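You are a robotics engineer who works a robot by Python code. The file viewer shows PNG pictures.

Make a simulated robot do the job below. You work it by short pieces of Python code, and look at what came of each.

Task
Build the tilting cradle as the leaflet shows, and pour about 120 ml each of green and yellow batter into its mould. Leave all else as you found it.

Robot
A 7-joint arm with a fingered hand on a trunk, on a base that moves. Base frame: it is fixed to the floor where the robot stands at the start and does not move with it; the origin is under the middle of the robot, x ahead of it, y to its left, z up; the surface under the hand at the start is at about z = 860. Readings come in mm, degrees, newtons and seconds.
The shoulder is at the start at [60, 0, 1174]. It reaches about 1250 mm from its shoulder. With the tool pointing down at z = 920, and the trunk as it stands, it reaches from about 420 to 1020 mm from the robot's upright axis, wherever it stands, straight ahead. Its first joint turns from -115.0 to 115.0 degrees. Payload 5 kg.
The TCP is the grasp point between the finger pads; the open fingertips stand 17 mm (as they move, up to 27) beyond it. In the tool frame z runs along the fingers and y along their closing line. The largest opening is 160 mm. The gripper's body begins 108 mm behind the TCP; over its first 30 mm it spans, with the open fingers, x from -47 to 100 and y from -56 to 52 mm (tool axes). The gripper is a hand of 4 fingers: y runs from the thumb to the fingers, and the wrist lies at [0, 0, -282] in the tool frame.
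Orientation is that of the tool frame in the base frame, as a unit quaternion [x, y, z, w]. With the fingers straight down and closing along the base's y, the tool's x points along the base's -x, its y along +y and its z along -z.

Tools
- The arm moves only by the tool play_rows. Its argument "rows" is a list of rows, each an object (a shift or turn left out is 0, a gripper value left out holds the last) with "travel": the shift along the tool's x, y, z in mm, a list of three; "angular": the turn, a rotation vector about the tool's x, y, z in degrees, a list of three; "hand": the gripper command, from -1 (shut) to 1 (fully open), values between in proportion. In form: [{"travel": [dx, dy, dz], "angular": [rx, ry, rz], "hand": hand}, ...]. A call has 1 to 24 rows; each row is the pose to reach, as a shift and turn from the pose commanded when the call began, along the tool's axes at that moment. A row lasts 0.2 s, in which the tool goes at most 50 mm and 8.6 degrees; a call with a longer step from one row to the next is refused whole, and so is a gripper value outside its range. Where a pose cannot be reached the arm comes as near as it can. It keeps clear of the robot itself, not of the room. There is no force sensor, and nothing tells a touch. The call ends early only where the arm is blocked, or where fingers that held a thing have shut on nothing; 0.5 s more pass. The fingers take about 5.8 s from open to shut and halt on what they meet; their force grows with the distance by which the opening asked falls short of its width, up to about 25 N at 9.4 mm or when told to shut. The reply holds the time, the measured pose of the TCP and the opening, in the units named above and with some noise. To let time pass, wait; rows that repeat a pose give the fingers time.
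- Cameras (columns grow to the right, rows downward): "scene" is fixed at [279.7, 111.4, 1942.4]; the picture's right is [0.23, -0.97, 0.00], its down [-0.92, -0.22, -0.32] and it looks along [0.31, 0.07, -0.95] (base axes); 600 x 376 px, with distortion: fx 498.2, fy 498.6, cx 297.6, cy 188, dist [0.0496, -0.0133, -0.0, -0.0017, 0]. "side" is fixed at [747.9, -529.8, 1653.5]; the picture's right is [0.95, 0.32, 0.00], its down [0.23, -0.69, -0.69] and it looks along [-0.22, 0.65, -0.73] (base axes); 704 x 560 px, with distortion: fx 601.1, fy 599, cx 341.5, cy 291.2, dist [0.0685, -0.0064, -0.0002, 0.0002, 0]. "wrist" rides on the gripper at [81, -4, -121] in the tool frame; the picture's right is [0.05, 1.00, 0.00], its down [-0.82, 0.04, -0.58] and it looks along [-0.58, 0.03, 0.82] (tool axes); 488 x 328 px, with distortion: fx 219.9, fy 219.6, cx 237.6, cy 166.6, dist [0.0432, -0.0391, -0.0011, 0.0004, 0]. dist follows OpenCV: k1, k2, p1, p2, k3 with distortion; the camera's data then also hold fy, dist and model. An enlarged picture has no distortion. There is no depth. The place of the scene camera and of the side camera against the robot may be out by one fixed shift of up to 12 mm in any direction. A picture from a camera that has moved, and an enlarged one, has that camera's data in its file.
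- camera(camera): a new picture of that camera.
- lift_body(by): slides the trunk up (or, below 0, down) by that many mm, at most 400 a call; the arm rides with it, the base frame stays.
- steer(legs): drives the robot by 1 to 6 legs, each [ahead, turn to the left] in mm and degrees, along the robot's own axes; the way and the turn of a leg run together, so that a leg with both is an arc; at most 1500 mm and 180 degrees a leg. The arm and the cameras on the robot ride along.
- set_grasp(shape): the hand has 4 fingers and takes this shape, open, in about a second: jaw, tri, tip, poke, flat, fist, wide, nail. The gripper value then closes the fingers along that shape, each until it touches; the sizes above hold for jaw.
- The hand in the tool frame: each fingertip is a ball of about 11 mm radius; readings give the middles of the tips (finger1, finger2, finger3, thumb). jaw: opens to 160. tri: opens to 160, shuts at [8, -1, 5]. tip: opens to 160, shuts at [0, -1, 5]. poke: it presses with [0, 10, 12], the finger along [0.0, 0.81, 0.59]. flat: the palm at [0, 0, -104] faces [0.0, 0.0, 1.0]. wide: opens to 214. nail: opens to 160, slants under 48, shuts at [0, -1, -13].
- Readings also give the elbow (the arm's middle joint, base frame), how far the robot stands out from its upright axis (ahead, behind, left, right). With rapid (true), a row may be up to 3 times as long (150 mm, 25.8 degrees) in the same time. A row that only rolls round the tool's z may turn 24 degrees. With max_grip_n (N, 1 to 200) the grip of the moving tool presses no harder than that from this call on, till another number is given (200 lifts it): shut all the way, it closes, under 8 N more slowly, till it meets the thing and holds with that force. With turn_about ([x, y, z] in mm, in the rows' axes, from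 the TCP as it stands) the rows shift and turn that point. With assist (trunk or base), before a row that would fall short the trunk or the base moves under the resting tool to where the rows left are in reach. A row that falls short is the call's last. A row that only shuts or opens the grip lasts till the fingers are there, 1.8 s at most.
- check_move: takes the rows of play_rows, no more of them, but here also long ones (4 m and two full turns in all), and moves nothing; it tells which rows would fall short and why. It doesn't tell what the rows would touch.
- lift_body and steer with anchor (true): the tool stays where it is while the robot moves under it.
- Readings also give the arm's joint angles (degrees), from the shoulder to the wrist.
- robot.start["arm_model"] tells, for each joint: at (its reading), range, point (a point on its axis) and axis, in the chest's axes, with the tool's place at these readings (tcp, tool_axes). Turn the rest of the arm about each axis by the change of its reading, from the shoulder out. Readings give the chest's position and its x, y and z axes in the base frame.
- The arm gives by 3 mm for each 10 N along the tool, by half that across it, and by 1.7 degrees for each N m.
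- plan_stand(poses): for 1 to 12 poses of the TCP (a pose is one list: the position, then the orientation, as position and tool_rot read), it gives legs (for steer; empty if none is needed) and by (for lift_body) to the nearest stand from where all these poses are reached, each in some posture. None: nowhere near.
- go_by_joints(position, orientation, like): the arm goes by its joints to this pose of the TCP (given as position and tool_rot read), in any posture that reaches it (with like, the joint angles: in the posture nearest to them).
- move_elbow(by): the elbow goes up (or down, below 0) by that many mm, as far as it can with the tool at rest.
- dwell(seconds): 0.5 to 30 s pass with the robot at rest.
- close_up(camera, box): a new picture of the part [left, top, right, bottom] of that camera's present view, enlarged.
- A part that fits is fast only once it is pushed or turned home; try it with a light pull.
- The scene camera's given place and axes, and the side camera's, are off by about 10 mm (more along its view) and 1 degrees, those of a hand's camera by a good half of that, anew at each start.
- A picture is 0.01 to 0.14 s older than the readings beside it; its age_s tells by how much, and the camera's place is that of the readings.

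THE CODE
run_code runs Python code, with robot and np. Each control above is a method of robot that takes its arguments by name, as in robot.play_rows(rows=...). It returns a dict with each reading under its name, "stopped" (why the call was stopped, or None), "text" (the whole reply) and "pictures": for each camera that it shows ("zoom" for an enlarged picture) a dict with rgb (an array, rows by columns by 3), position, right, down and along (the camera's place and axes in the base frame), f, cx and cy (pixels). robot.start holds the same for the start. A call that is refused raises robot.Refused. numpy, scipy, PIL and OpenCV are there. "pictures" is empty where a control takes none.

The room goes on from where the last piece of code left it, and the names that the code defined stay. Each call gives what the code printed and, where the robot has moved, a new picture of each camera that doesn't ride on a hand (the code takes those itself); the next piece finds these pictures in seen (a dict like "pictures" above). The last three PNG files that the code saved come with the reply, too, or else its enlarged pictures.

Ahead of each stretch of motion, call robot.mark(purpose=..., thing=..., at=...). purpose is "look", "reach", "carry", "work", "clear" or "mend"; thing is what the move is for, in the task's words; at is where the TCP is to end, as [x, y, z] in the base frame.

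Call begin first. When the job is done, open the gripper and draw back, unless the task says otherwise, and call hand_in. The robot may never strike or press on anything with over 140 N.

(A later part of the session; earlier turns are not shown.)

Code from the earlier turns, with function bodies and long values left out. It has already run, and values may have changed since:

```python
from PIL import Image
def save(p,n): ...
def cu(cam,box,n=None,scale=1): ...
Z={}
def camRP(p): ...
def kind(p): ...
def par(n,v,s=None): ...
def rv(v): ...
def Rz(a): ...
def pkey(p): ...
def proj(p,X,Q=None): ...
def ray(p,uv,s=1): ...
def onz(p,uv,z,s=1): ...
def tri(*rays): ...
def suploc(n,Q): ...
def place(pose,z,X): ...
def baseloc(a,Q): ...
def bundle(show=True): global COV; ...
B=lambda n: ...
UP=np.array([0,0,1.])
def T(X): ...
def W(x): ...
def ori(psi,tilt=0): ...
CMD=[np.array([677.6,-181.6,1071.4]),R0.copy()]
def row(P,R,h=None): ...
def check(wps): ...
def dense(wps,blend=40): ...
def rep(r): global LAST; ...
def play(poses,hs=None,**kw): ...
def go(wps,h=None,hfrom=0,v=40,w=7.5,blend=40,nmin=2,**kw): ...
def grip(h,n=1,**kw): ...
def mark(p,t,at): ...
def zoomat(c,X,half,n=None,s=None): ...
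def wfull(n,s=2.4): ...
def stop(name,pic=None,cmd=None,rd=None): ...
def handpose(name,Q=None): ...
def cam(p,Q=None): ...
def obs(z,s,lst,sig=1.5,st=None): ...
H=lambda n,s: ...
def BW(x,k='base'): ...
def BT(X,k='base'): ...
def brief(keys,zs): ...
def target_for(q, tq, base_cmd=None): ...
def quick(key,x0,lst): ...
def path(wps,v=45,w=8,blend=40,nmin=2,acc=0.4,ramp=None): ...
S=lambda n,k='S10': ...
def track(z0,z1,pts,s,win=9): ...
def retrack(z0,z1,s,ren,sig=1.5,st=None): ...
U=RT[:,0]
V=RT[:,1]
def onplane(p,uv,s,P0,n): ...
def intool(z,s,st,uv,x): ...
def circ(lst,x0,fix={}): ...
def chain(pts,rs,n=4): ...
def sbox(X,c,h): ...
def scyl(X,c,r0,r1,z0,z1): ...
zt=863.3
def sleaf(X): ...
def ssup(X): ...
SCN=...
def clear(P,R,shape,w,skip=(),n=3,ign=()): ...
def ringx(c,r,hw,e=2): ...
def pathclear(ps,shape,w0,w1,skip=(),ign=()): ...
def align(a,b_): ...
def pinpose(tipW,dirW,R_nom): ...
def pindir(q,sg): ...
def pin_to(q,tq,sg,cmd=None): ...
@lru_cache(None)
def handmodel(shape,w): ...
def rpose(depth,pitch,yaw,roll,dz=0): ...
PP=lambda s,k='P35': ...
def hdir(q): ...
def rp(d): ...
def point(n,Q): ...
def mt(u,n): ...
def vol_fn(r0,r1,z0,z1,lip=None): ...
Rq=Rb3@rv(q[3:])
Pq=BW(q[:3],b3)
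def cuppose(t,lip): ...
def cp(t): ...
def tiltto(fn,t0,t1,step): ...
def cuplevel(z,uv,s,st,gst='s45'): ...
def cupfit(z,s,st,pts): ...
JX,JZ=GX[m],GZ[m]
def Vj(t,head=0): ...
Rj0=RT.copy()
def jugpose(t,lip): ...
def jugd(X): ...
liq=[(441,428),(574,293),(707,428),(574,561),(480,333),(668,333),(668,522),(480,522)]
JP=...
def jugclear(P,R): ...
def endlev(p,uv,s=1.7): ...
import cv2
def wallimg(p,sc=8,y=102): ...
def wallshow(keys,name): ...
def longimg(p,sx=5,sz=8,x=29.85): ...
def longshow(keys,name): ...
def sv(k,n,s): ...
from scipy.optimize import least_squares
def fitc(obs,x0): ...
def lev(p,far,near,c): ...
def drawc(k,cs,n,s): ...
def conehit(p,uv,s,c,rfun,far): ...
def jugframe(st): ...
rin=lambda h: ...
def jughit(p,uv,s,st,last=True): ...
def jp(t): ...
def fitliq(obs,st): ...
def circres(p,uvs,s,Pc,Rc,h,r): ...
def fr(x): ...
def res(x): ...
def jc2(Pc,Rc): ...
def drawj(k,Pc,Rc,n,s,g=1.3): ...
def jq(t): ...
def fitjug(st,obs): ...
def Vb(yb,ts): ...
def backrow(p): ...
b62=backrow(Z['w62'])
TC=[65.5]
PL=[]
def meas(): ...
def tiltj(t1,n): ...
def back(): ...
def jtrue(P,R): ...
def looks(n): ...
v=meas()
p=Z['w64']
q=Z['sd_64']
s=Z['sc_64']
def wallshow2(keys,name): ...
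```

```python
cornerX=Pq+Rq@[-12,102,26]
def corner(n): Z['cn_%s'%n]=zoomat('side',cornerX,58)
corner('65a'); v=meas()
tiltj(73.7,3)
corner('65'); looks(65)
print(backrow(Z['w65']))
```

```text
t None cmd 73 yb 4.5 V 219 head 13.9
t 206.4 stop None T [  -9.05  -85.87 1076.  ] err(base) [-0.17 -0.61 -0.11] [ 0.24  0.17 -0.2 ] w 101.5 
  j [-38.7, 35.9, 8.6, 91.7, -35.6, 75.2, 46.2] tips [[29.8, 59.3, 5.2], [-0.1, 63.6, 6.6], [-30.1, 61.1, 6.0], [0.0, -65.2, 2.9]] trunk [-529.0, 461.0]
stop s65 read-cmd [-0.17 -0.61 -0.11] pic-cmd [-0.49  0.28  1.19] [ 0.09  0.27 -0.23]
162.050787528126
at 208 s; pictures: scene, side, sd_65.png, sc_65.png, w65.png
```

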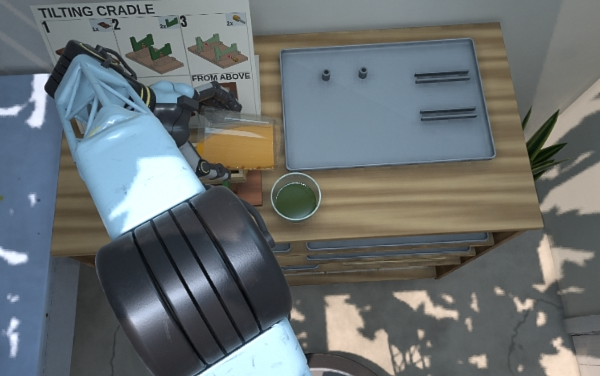

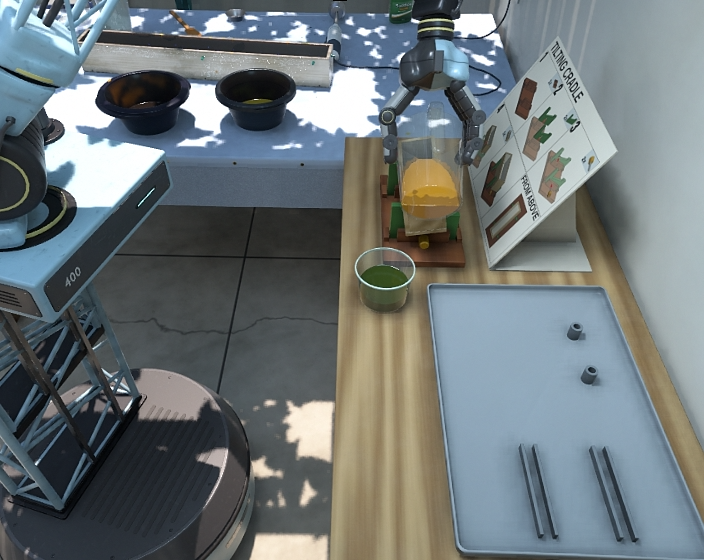

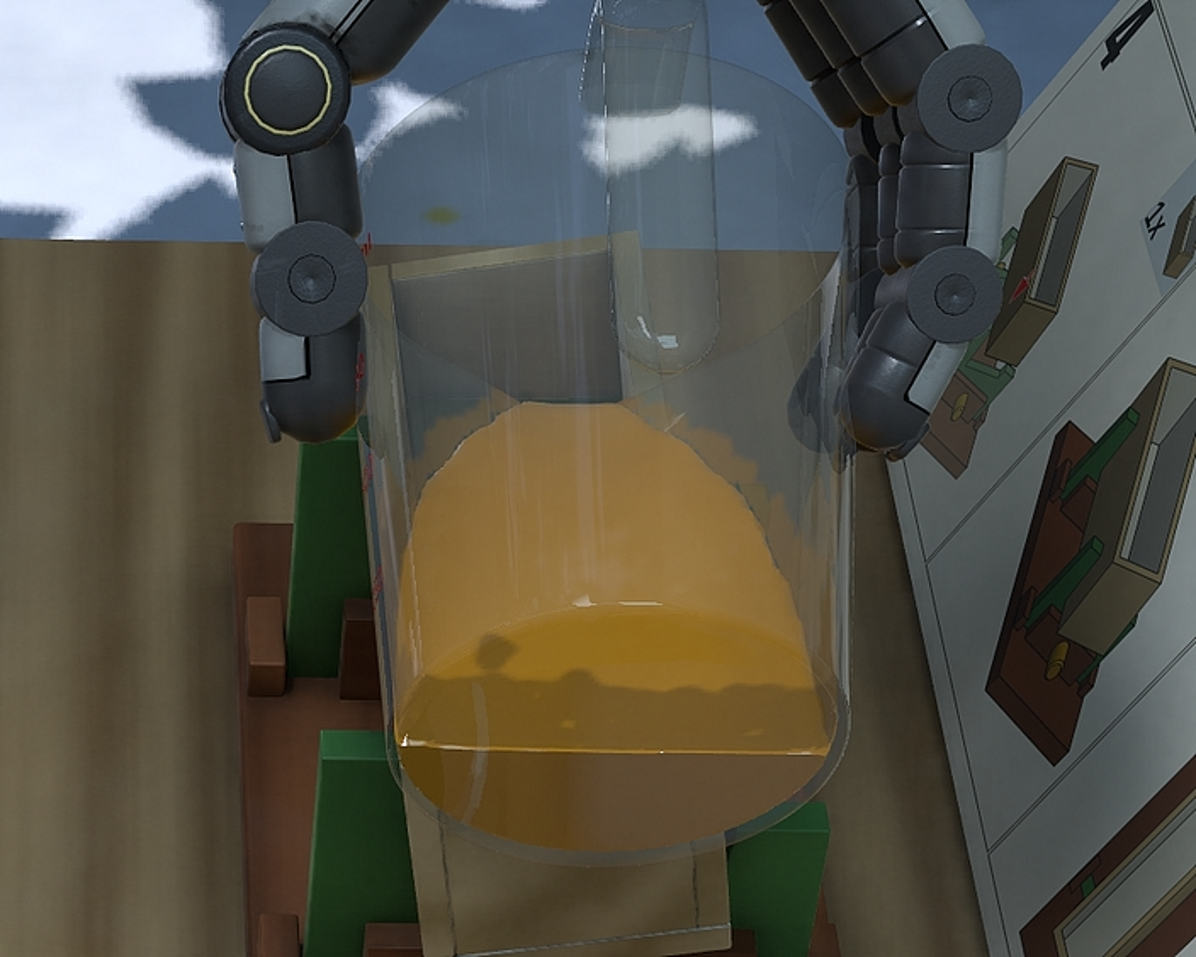

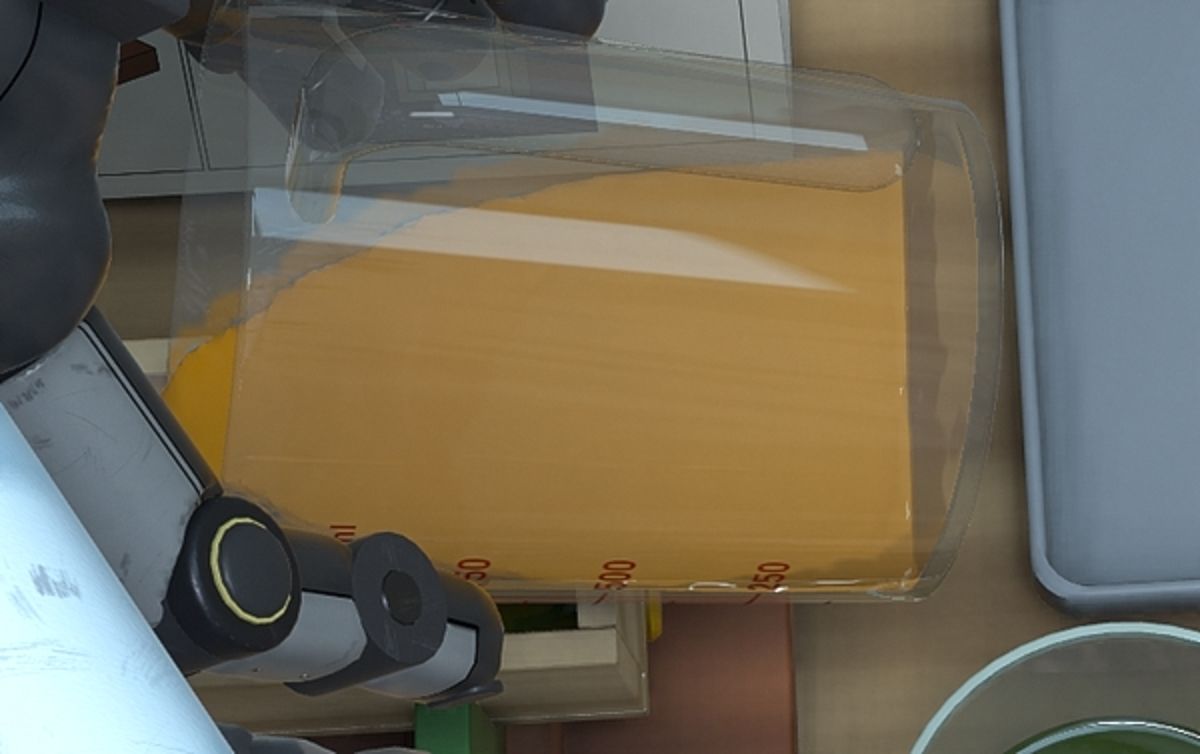

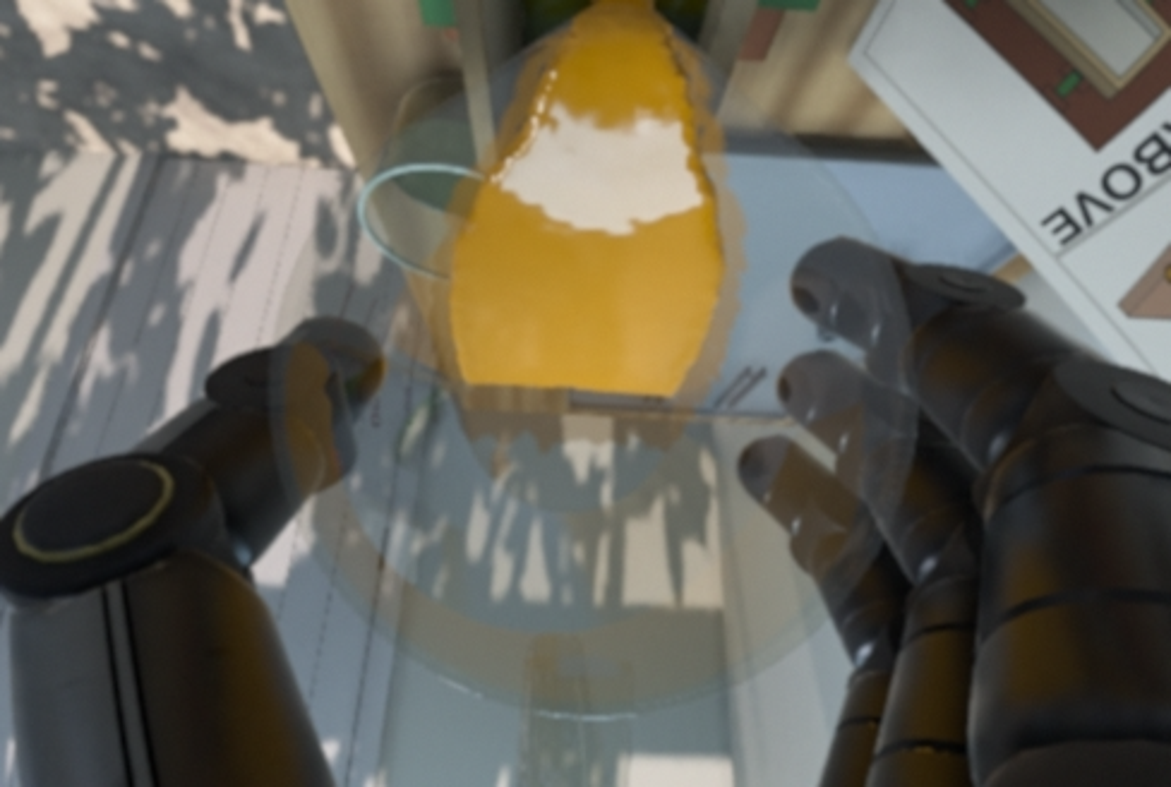

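```python
Pc,Rc=fitjug('s65',[('sd_65',[(605,866),(394,768),(837,768)],1.7,'foot'),('sd_65',[(605,852),(395,730),(838,720),(608,607)],1.7,'floor'),('sd_65',[(565,51),(450,87),(800,101)],1.7,'rim'),('sc_65',[(1003,260),(976,490)],2,'foot'),('sc_65',[(979,280)],2,'floor'),('w65',[(590,716),(268,390),(918,400)],2.4,'rim')])
Ph,Rh=handpose('s65'); PjH=Rh.T@(Pc-Ph); RjH=Rh.T@Rc
p=Z['w65']; q=Z['sd_65']; s=Z['sc_65']
fitliq([(p,(480,190),2.4,1),(p,(715,200),2.4,1),(p,(565,389),2.4,1),(q,(440,467),1.7,1),(q,(735,485),1.7,1),(q,(480,429),1.7,1),(q,(670,436),1.7,1),(q,(610,751),1.7,0),(s,(909,380),2,1),(s,(520,195),2,1),(s,(300,280),2,1)],'s65')
wallshow2(['sd_61b','sd_64','cn_65a','cn_65','sd_65'],'wall.png')
```

```text
[ 0.85  0.36  0.28 -0.46] [-0.   1.9  0.9 -0.8 -0.   0.7  0.4 -0.4 -0.3  0.4  0.8  0.2 -0.3 -0.3  0.4  0.6  0.3  0.1  0.1] tilt 70.8 lip [  -8.28  -25.35 1025.73] [(19.1, 'mould'), (64.0, 'sup')]
(480, 190) [-28.4  47.9 114.1] [ -36.8  -58.9 1037.5]
(715, 200) [ 27.6  48.5 115.8] [  19.3  -57.3 1037.3]
(565, 389) [-3.1  5.4  3. ] [ -12.  -177.8 1041.1]
(440, 467) [-32.7  44.4 105.7] [ -41.1  -67.9 1038.1]
(735, 485) [36.7 40.6 99.6] [  28.2  -75.2 1039.4]
(480, 429) [-22.   51.8 122.6] [ -30.4  -49.6 1036.6]
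(670, 436) [ 23.6  51.  121.1] [  15.3  -51.4 1036.8]
(610, 751) [-0.4  7.9  3. ] [  -9.3 -177.  1038.8]
(909, 380) [-5.6  0.8  3. ] [ -14.5 -179.3 1045.4]
(520, 195) [42.4 32.  75.1] [  33.8 -101.2 1039.5]
(300, 280) [ 26.9  49.  117.2] [  18.5  -55.8 1037.3]
surface tilt 68.7 vol 197.4 head 9.8 res [-0.1 -0.1 -0.8  0.1  1.4 -0.7 -0.4 -3.1  3.4  0.5 -0.1] lip [  -8.3  -25.4 1025.7]
at 208 s; pictures: wall.png
```

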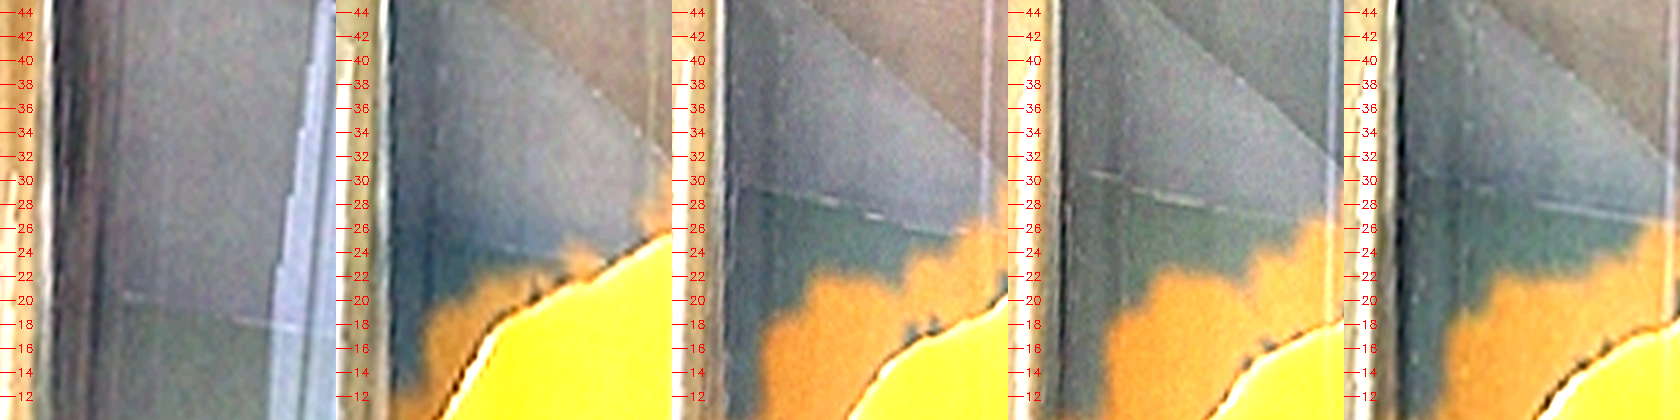

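```python
ts=TC[0]-np.array([2,5.5,10,15,20,24.5,28,30,31]); dz=np.array([0,1,3,6,8,8,8,8,8])
ps=[(jq(t)[0]+UP*d,jq(t)[1]) for t,d in zip(ts,dz)]
mark('work','pour yellow batter into the mould',ps[-1][0])
play(ps); TC[0]=ts[-1]
corner('66'); looks(66)
```

```text
t 210.4 stop None T [  -9.33 -104.48 1098.7 ] err(base) [-0.76  0.4  -1.52] [-0.05 -0.21  0.08] w 101.4 
  j [-19.0, 26.2, 17.5, 99.3, -13.4, 57.2, 25.4] tips [[29.9, 57.6, 6.6], [-0.1, 63.6, 6.6], [-30.1, 61.1, 6.0], [0.0, -65.2, 2.9]] trunk [-529.0, 461.0]
stop s66 read-cmd [-0.76  0.4  -1.52] pic-cmd [-1.29  1.02  1.19] [-0.03 -0.01  0.12]
at 212 s; pictures: scene, side, sd_66.png, sc_66.png, w66.png
```

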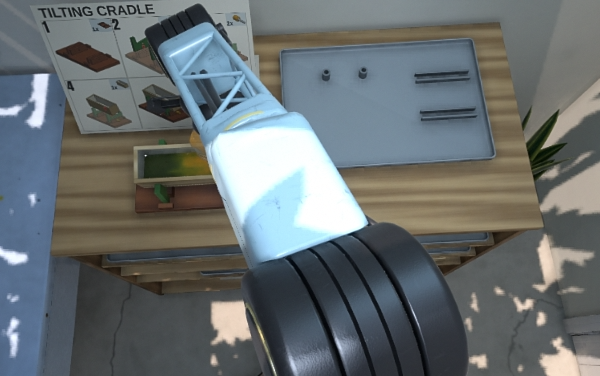

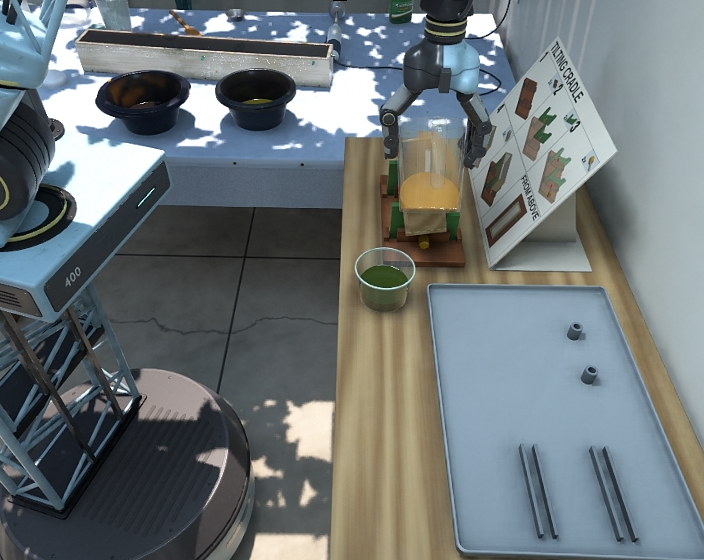

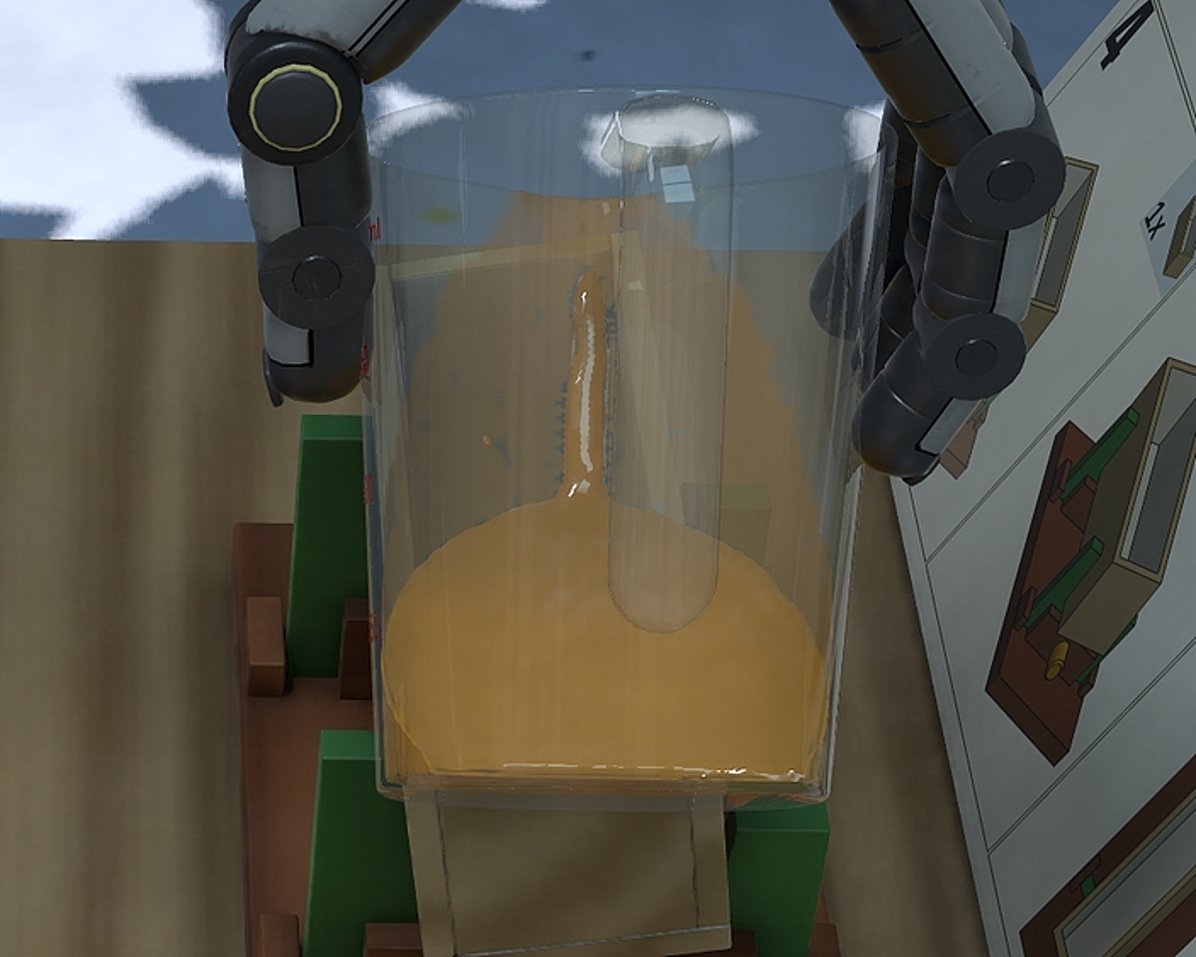

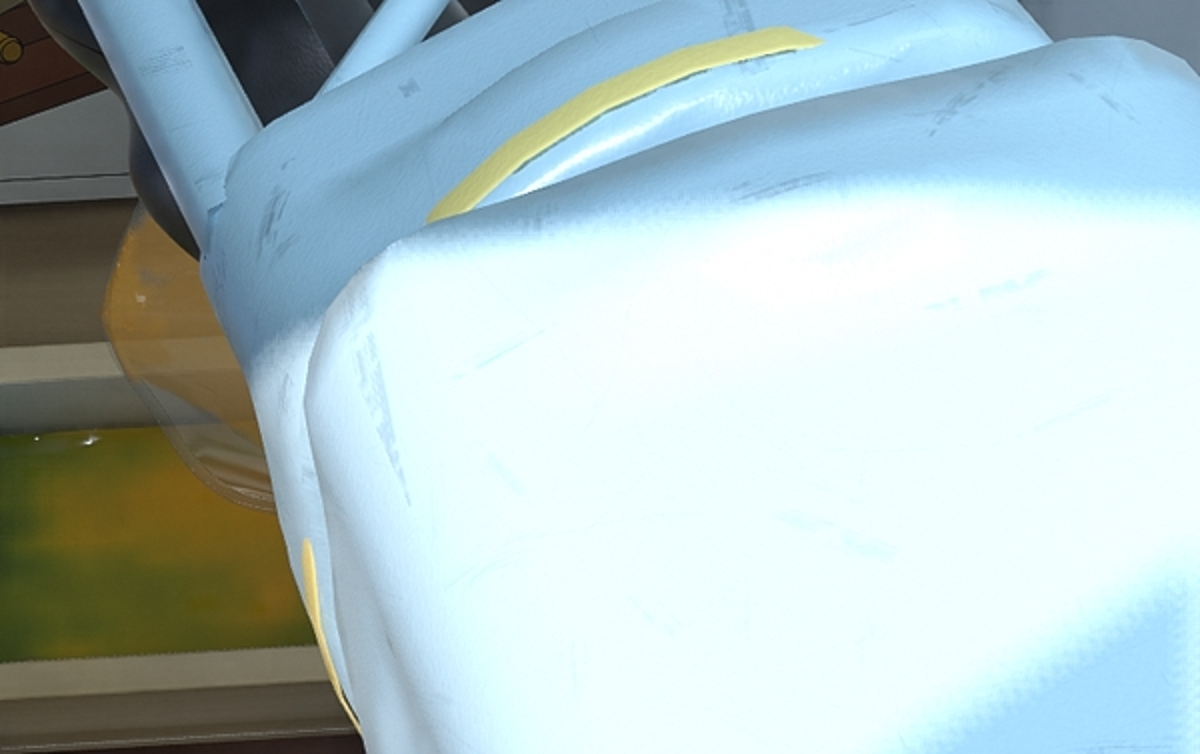

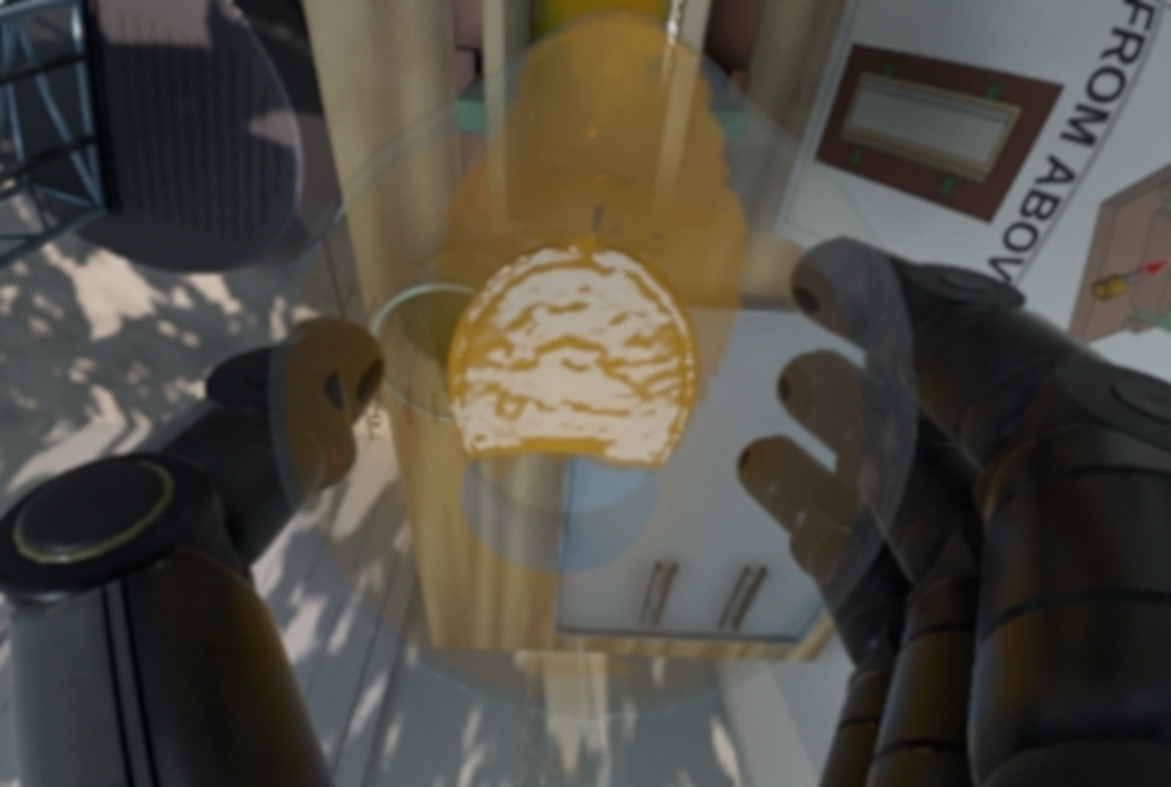

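```python
corner('66b'); Z['sc_66b']=zoomat('scene',W([0,0,955]),65,'sc_66b.png')
def wallshow3(keys,name,g=600):
    ims=[]
    for k in keys:
        im,xs,zs=wallimg(Z[k],12); m=(zs<45)&(zs>10); im=im[m][:,(xs>-34)&(xs<34)].astype(float)
        ref=np.median(im[60:300,80:400].reshape(-1,3),0); im=np.clip((im/ref-1)*g+128,0,255).astype(np.uint8).copy()
        for z in range(12,45,2):
            y=int((45-z)*12); cv2.line(im,(0,y),(15,y),(255,0,0),1); cv2.line(im,(405,y),(411,y),(255,0,0),1); cv2.putText(im,str(z),(17,y+4),0,.4,(255,0,0),1)
        ims.append(im)
    Image.fromarray(np.hstack(ims)).save(name)
wallshow3(['cn_66','cn_66b'],'wall.png'); wallshow(['sc_57b','sc_66b'],'wall2.png')
```

```text
at 215 s; pictures: sc_66b.png, wall.png, wall2.png
```

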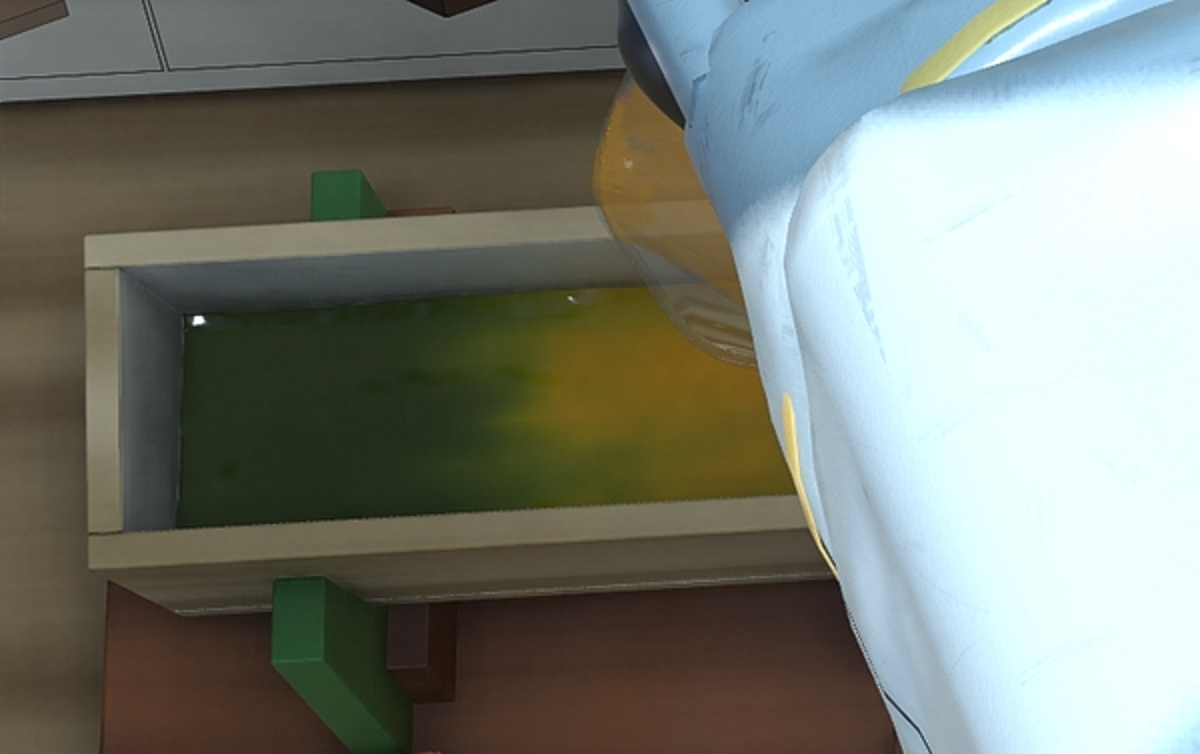

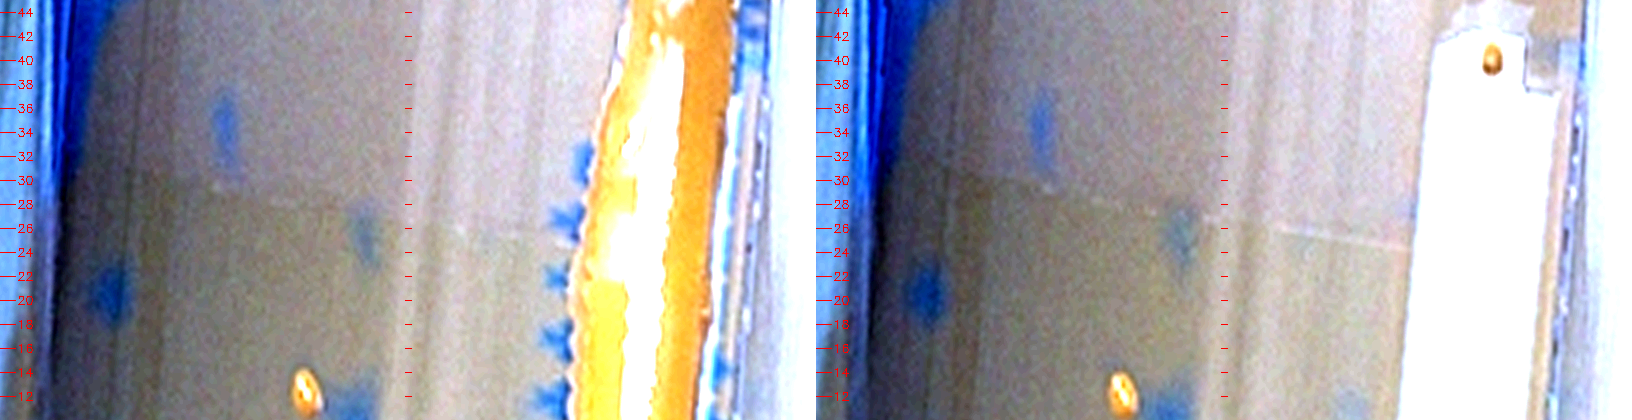

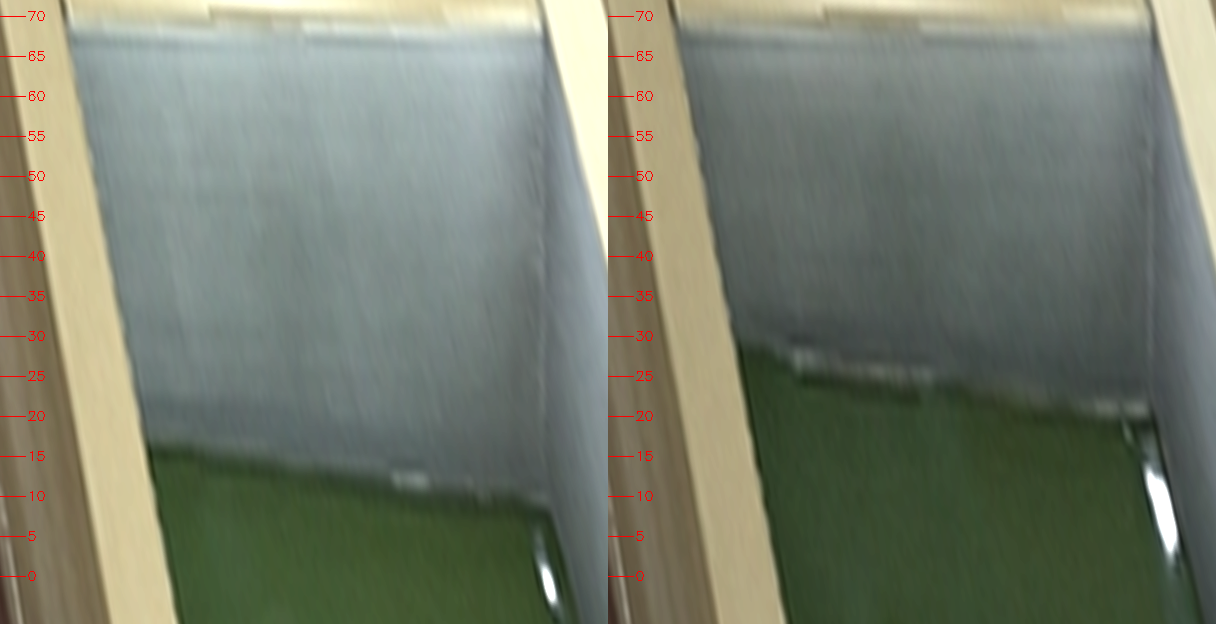

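```python
def handfor(t,foot):
    Rc=rv(-U*t)@Rj0; R=Rc@RjH.T; return W(foot)-R@PjH,R
def jugof(P,R): return P+R@PjH,R@RjH
print('foot now',T(jugof(*CMD)[0]))
wp=[handfor(22,[-25,-270,1000]),handfor(5,[-70,-480,985]),(*handfor(0,[-83.2,-599.2,945]),30),(*handfor(0,[-83.2,-599.2,zt+25]),20)]
ps=path(wp,35,5,50)
def jc3(Pc,Rc):
    X=T(Pc+(JP*[1.015,1.015,1])@Rc.T); return sorted([(round(float(SCN[k](X).min()),1),k) for k in ['mould','cup','sup','table','tray']])[0]
cl=[jc3(*jugof(*x)) for x in ps]; print(cl); assert min(cl)[0]>12
mark('carry','jug of yellow batter',handfor(0,[-83.2,-599.2,zt])[0])
play(ps)
Z['w67']=wfull('w67.png'); stop('s67',Z['w67']); Z['w67']['stop']='s67'
Z['sd_67']=cu('side',[310,385,490,560],'sd_67.png',1.7)
Z['sc_67']=cu('scene',[410,125,570,225],'sc_67.png',2)
```

```text
foot now [  -8.31 -172.4  1023.6 ]
[(17.2, 'mould'), (27.9, 'mould'), (47.2, 'mould'), (48.1, 'cup'), (46.4, 'cup'), (45.7, 'cup'), (48.8, 'cup'), (62.1, 'cup'), (82.8, 'cup'), (107.2, 'cup'), (108.4, 'tray'), (106.4, 'tray'), (101.7, 'tray'), (94.8, 'tray'), (87.4, 'tray'), (78.3, 'tray'), (64.5, 'tray'), (48.5, 'tray'), (31.7, 'table'), (25.0, 'table')]
t 219.5 stop None T [ -83.66 -597.08  988.7 ] err(base) [ 0.19 -0.19 -1.57] [-0.07  0.05  0.13] w 100.9 
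  j [38.5, 46.5, 20.2, 88.1, 14.0, 71.2, -45.5] tips [[29.9, 57.6, 6.6], [-0.9, 64.5, 6.4], [-30.1, 61.1, 6.0], [0.0, -65.2, 2.9]] trunk [-529.0, 461.0]
stop s67 read-cmd [ 0.19 -0.19 -1.57] pic-cmd [-0.81 -1.02 -1.47] [-0.15  0.11  0.24]
at 220 s; pictures: scene, side, w67.png, sd_67.png, sc_67.png
```

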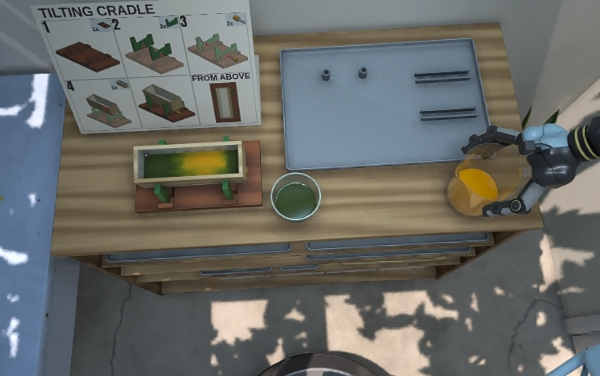

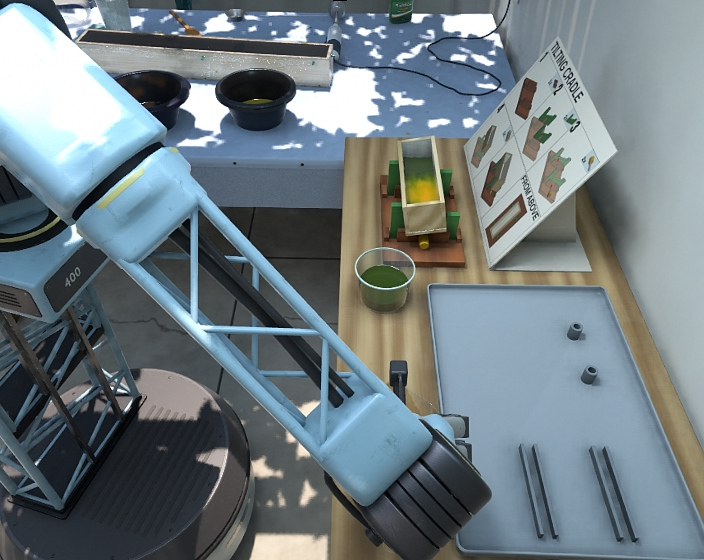

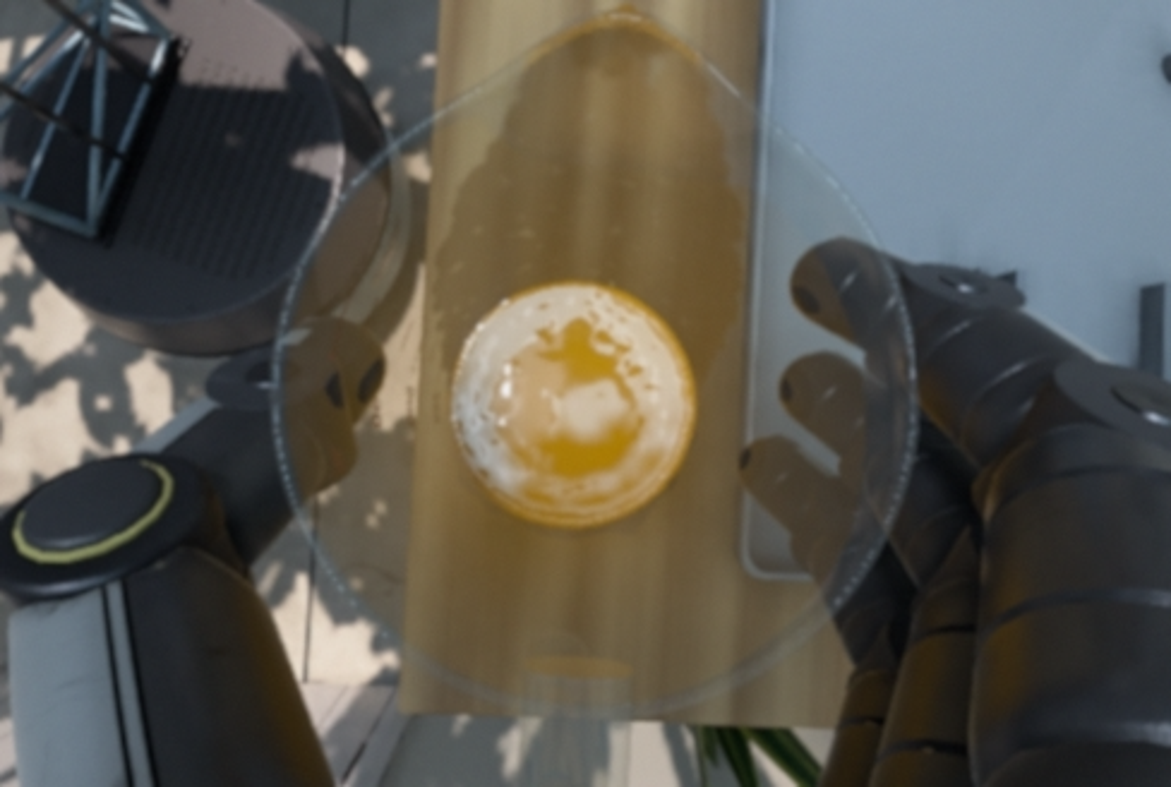

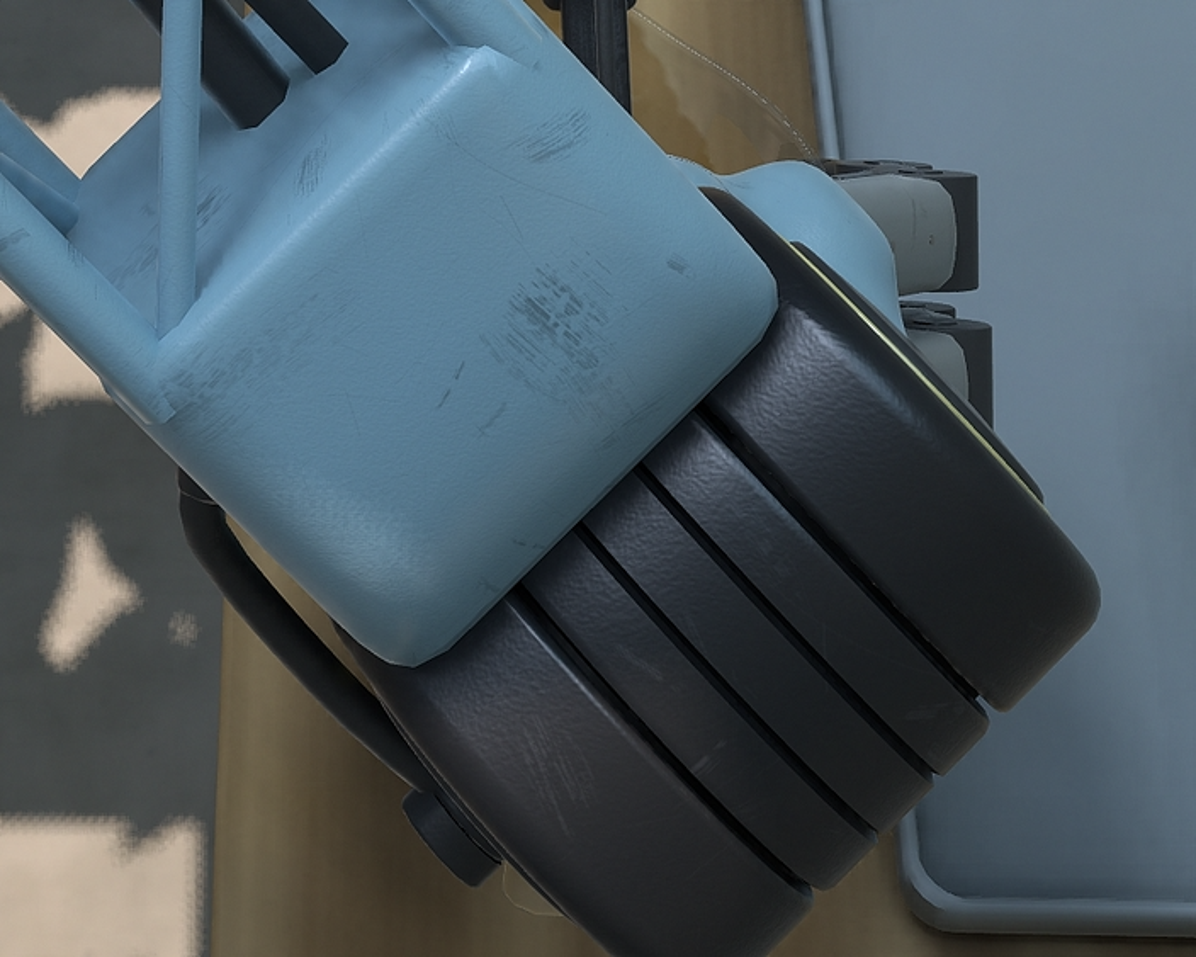

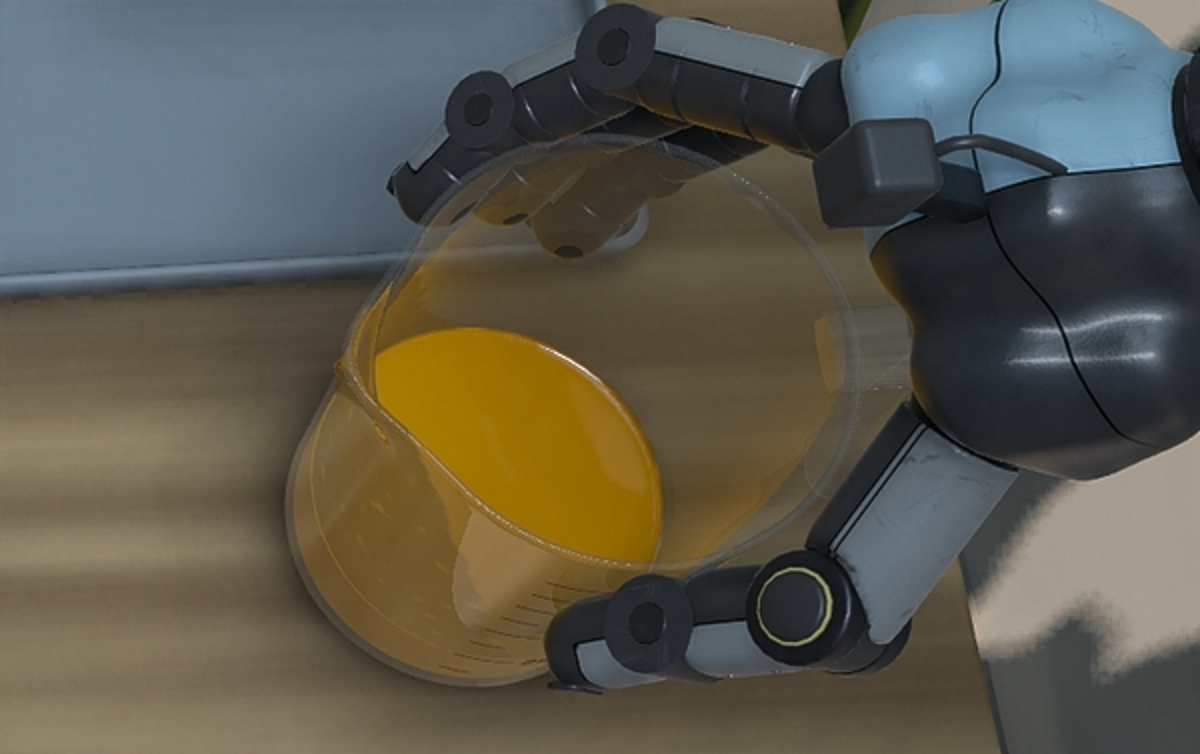

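```python
Pc0,Rc0=jugframe('s67'); G=Pc0+Rc0@[0,0,110]
def fr(x):
    R=rv(U*x[3]+V*x[4])@Rc0; return G+W(x[:3])-W([0,0,0])-R@[0,0,110],R
def res(x):
    Pc,Rc=fr(x); s=Z['sc_67']; w=Z['w67']
    o=circres(s,[(285,510),(308,592),(375,662),(470,689)],2,Pc,Rc,0,51.0)
    o+=circres(s,[(861,385),(820,245),(740,168),(610,132),(480,170),(790,520),(650,569)],2,Pc,Rc,142,60)
    o+=circres(w,[(272,390),(918,400),(590,718),(350,612),(840,612),(315,230),(870,225)],2.4,Pc,Rc,142,60)
    o+=circres(w,[(452,405),(697,405),(575,281),(578,529)],2.4,Pc,Rc,x[5],rin(x[5]))
    o+=circres(s,[(470,327),(663,500),(600,378),(311,490),(365,620)],2,Pc,Rc,x[5],rin(x[5]))
    return o+list(x[:3]*.2)
r=least_squares(res,[0,0,0,0,0,25]); Pc,Rc=fr(r.x); print(r.x,np.round(r.fun,1)); print('foot',T(Pc),'axis',np.degrees([Rc[:,2]@U,Rc[:,2]@V]),'left ml',(JZ<r.x[5]).sum()*.512/1000)
# same fit on the pictures taken when the jug stood on the table
def res0(x):
    Rc=rv(U*x[3]+V*x[4])@Rj0; Pc=W(x[:3]); s=Z['sc_57']; w=Z['w57']
    o=circres(s,[(374,365),(395,418),(465,448)],1.6,Pc,Rc,0,51.0)+circres(s,[(658,295),(625,212),(540,180),(610,382)],1.6,Pc,Rc,142,60)
    o+=circres(w,[(267,390),(914,400),(590,698),(347,595),(824,608)],2.4,Pc,Rc,142,60)+circres(w,liq,2.4,Pc,Rc,x[5],rin(x[5]))+circres(s,[(470,262),(571,350)],1.6,Pc,Rc,x[5],rin(x[5]))
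    return o
r0_=least_squares(res0,[-83,-599,zt,0,0,40]); print(r0_.x,np.round(r0_.fun,1))
```

```text
[ 0.63  0.17  0.99 -1.16  0.28 25.43] [-0.9 -0.4  0.5  0.2 -0.4  0.3  1.1  0.2 -1.5 -1.1 -0.5 -0.1 -0.4 -0.4  0.5  0.1  0.1 -0.3 -0.7  0.7  0.8  0.5  0.6  0.2  0.4 -0.6  3.4  0.1  0.   0.2]
foot [ -83.54 -601.69  888.3 ] axis [0.35 1.22] left ml 170.067968
[ -82.71 -599.82  863.83   -0.05   -0.3    39.49] [-0.5  1.3 -0.1 -0.4  2.9 -0.1  0.   0.  -0.9 -1.   0.4 -0.8 -0.7  0.4 -0.4 -0.2 -0.5  0.  -0.4 -0.4  0.2  1.1]
at 220 s; pictures: none, as the robot has not moved
```

```python
dR=rv(U*1.3-V*0.3); Pt=W([-83.0,-599.5,zt+0.2])
Pd=Pt+dR@(CMD[0]-Pc); Rd=dR@CMD[1]; print(T(Pd),np.degrees([(dR@Rc)[:,2]@U,(dR@Rc)[:,2]@V]))
mark('carry','jug of yellow batter',Pd)
r=go([(Pd+UP*5,Rd,10),(Pd,Rd,3)],v=10,blend=2)
Z['sc_68']=cu('scene',[380,100,600,260],'sc_68.png',1.6)
for dz in (0,10,20,30,45,60): print(dz,clear(Pd+UP*dz-V*dz*.15,Rd,'jaw',150,n=2))
```

```text
[ -83.78 -596.97  965.54] [ 0.05 -0.08]
rows 6
t 221.3 stop None T [ -84.41 -597.48  965.8 ] err(base) [-0.45 -0.67  0.26] [-0.06  0.13  0.21] w 100.9 
  j [38.8, 48.9, 20.4, 87.8, 14.3, 70.4, -46.7] tips [[29.9, 57.6, 6.6], [-0.9, 64.5, 6.4], [-30.1, 61.1, 6.0], [0.0, -65.2, 2.9]] trunk [-529.0, 461.0]
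0 [(4.2, 'jug', 'f2'), (28.2, 'handle', 'f3')]
10 [(6.0, 'jug', 'f2'), (34.2, 'handle', 'f3')]
20 [(6.9, 'jug', 'th'), (40.5, 'handle', 'f3')]
30 [(8.4, 'jug', 'th'), (47.1, 'handle', 'f3')]
45 [(12.3, 'jug', 'f2tip'), (54.2, 'handle', 'f3')]
60 [(16.8, 'jug', 'f3tip'), (61.3, 'handle', 'f3')]
at 221 s; pictures: scene, side, sc_68.png
```

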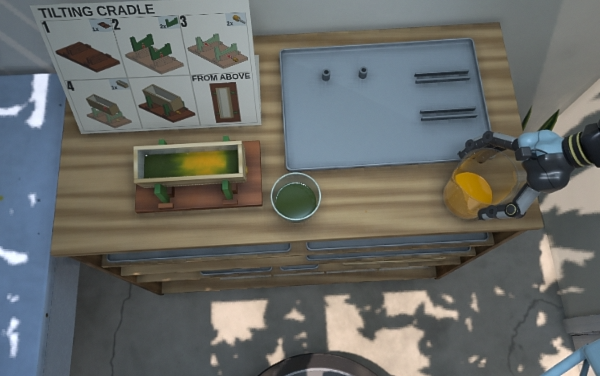

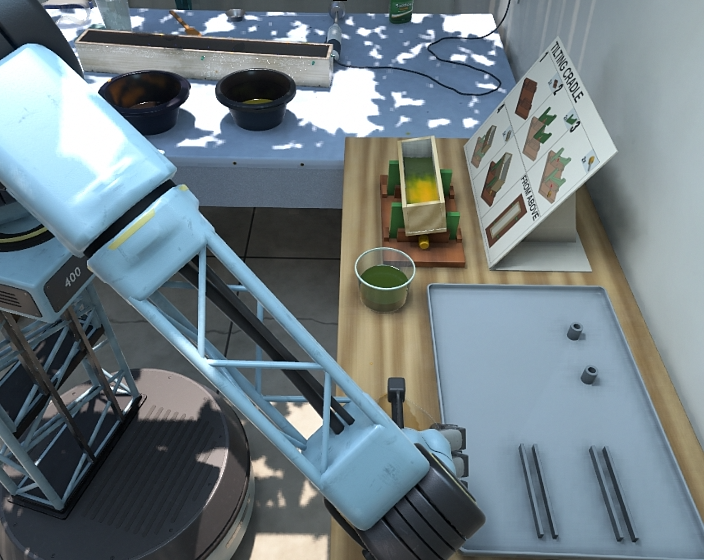

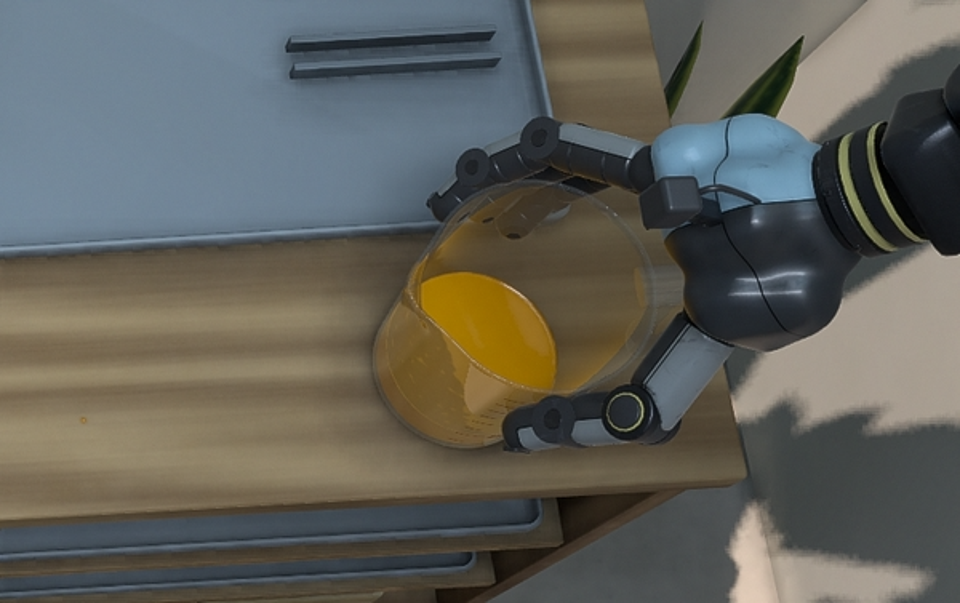

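```python
Pe=Pd+UP*150-V*20
mark('clear','jug of yellow batter',Pe)
r=grip(160,1)
if r['gripper_width']<145: r=grip(160,1)
go([(Pd+UP*40-V*6,Rd,20),(Pe,Rd)],v=35,blend=15)
Z['sd_69']=zoomat('side',W([0,-60,920]),110,'sd_69.png')
Z['sc_69']=cu('scene',[120,110,340,248],'sc_69.png',2)
Z['sc_69b']=cu('scene',[310,110,550,260],'sc_69b.png',2)
```

```text
t 223.3 stop None T [ -84.09 -597.47  965.8 ] err(base) [-0.15 -0.57  0.26] [-0.03  0.1   0.29] w 159.1 
  j [38.8, 48.9, 20.4, 87.7, 14.3, 70.4, -46.6] tips [[30.3, 90.0, 6.4], [-0.3, 89.8, 6.1], [-29.6, 89.9, 6.1], [0.4, -91.7, 4.0]] trunk [-529.0, 461.0]
rows 8
t 225.4 stop None T [ -85.55 -616.87 1115.3 ] err(base) [-1.72 -0.42 -0.24] [-0.09  0.02  0.27] w 159.1 
  j [40.2, 40.4, 21.4, 81.9, 15.5, 83.9, -42.7] tips [[30.3, 90.0, 6.4], [-0.3, 89.8, 6.1], [-29.6, 89.9, 6.1], [0.4, -91.7, 4.0]] trunk [-529.0, 461.0]
at 225 s; pictures: scene, side, sd_69.png, sc_69.png, sc_69b.png
```

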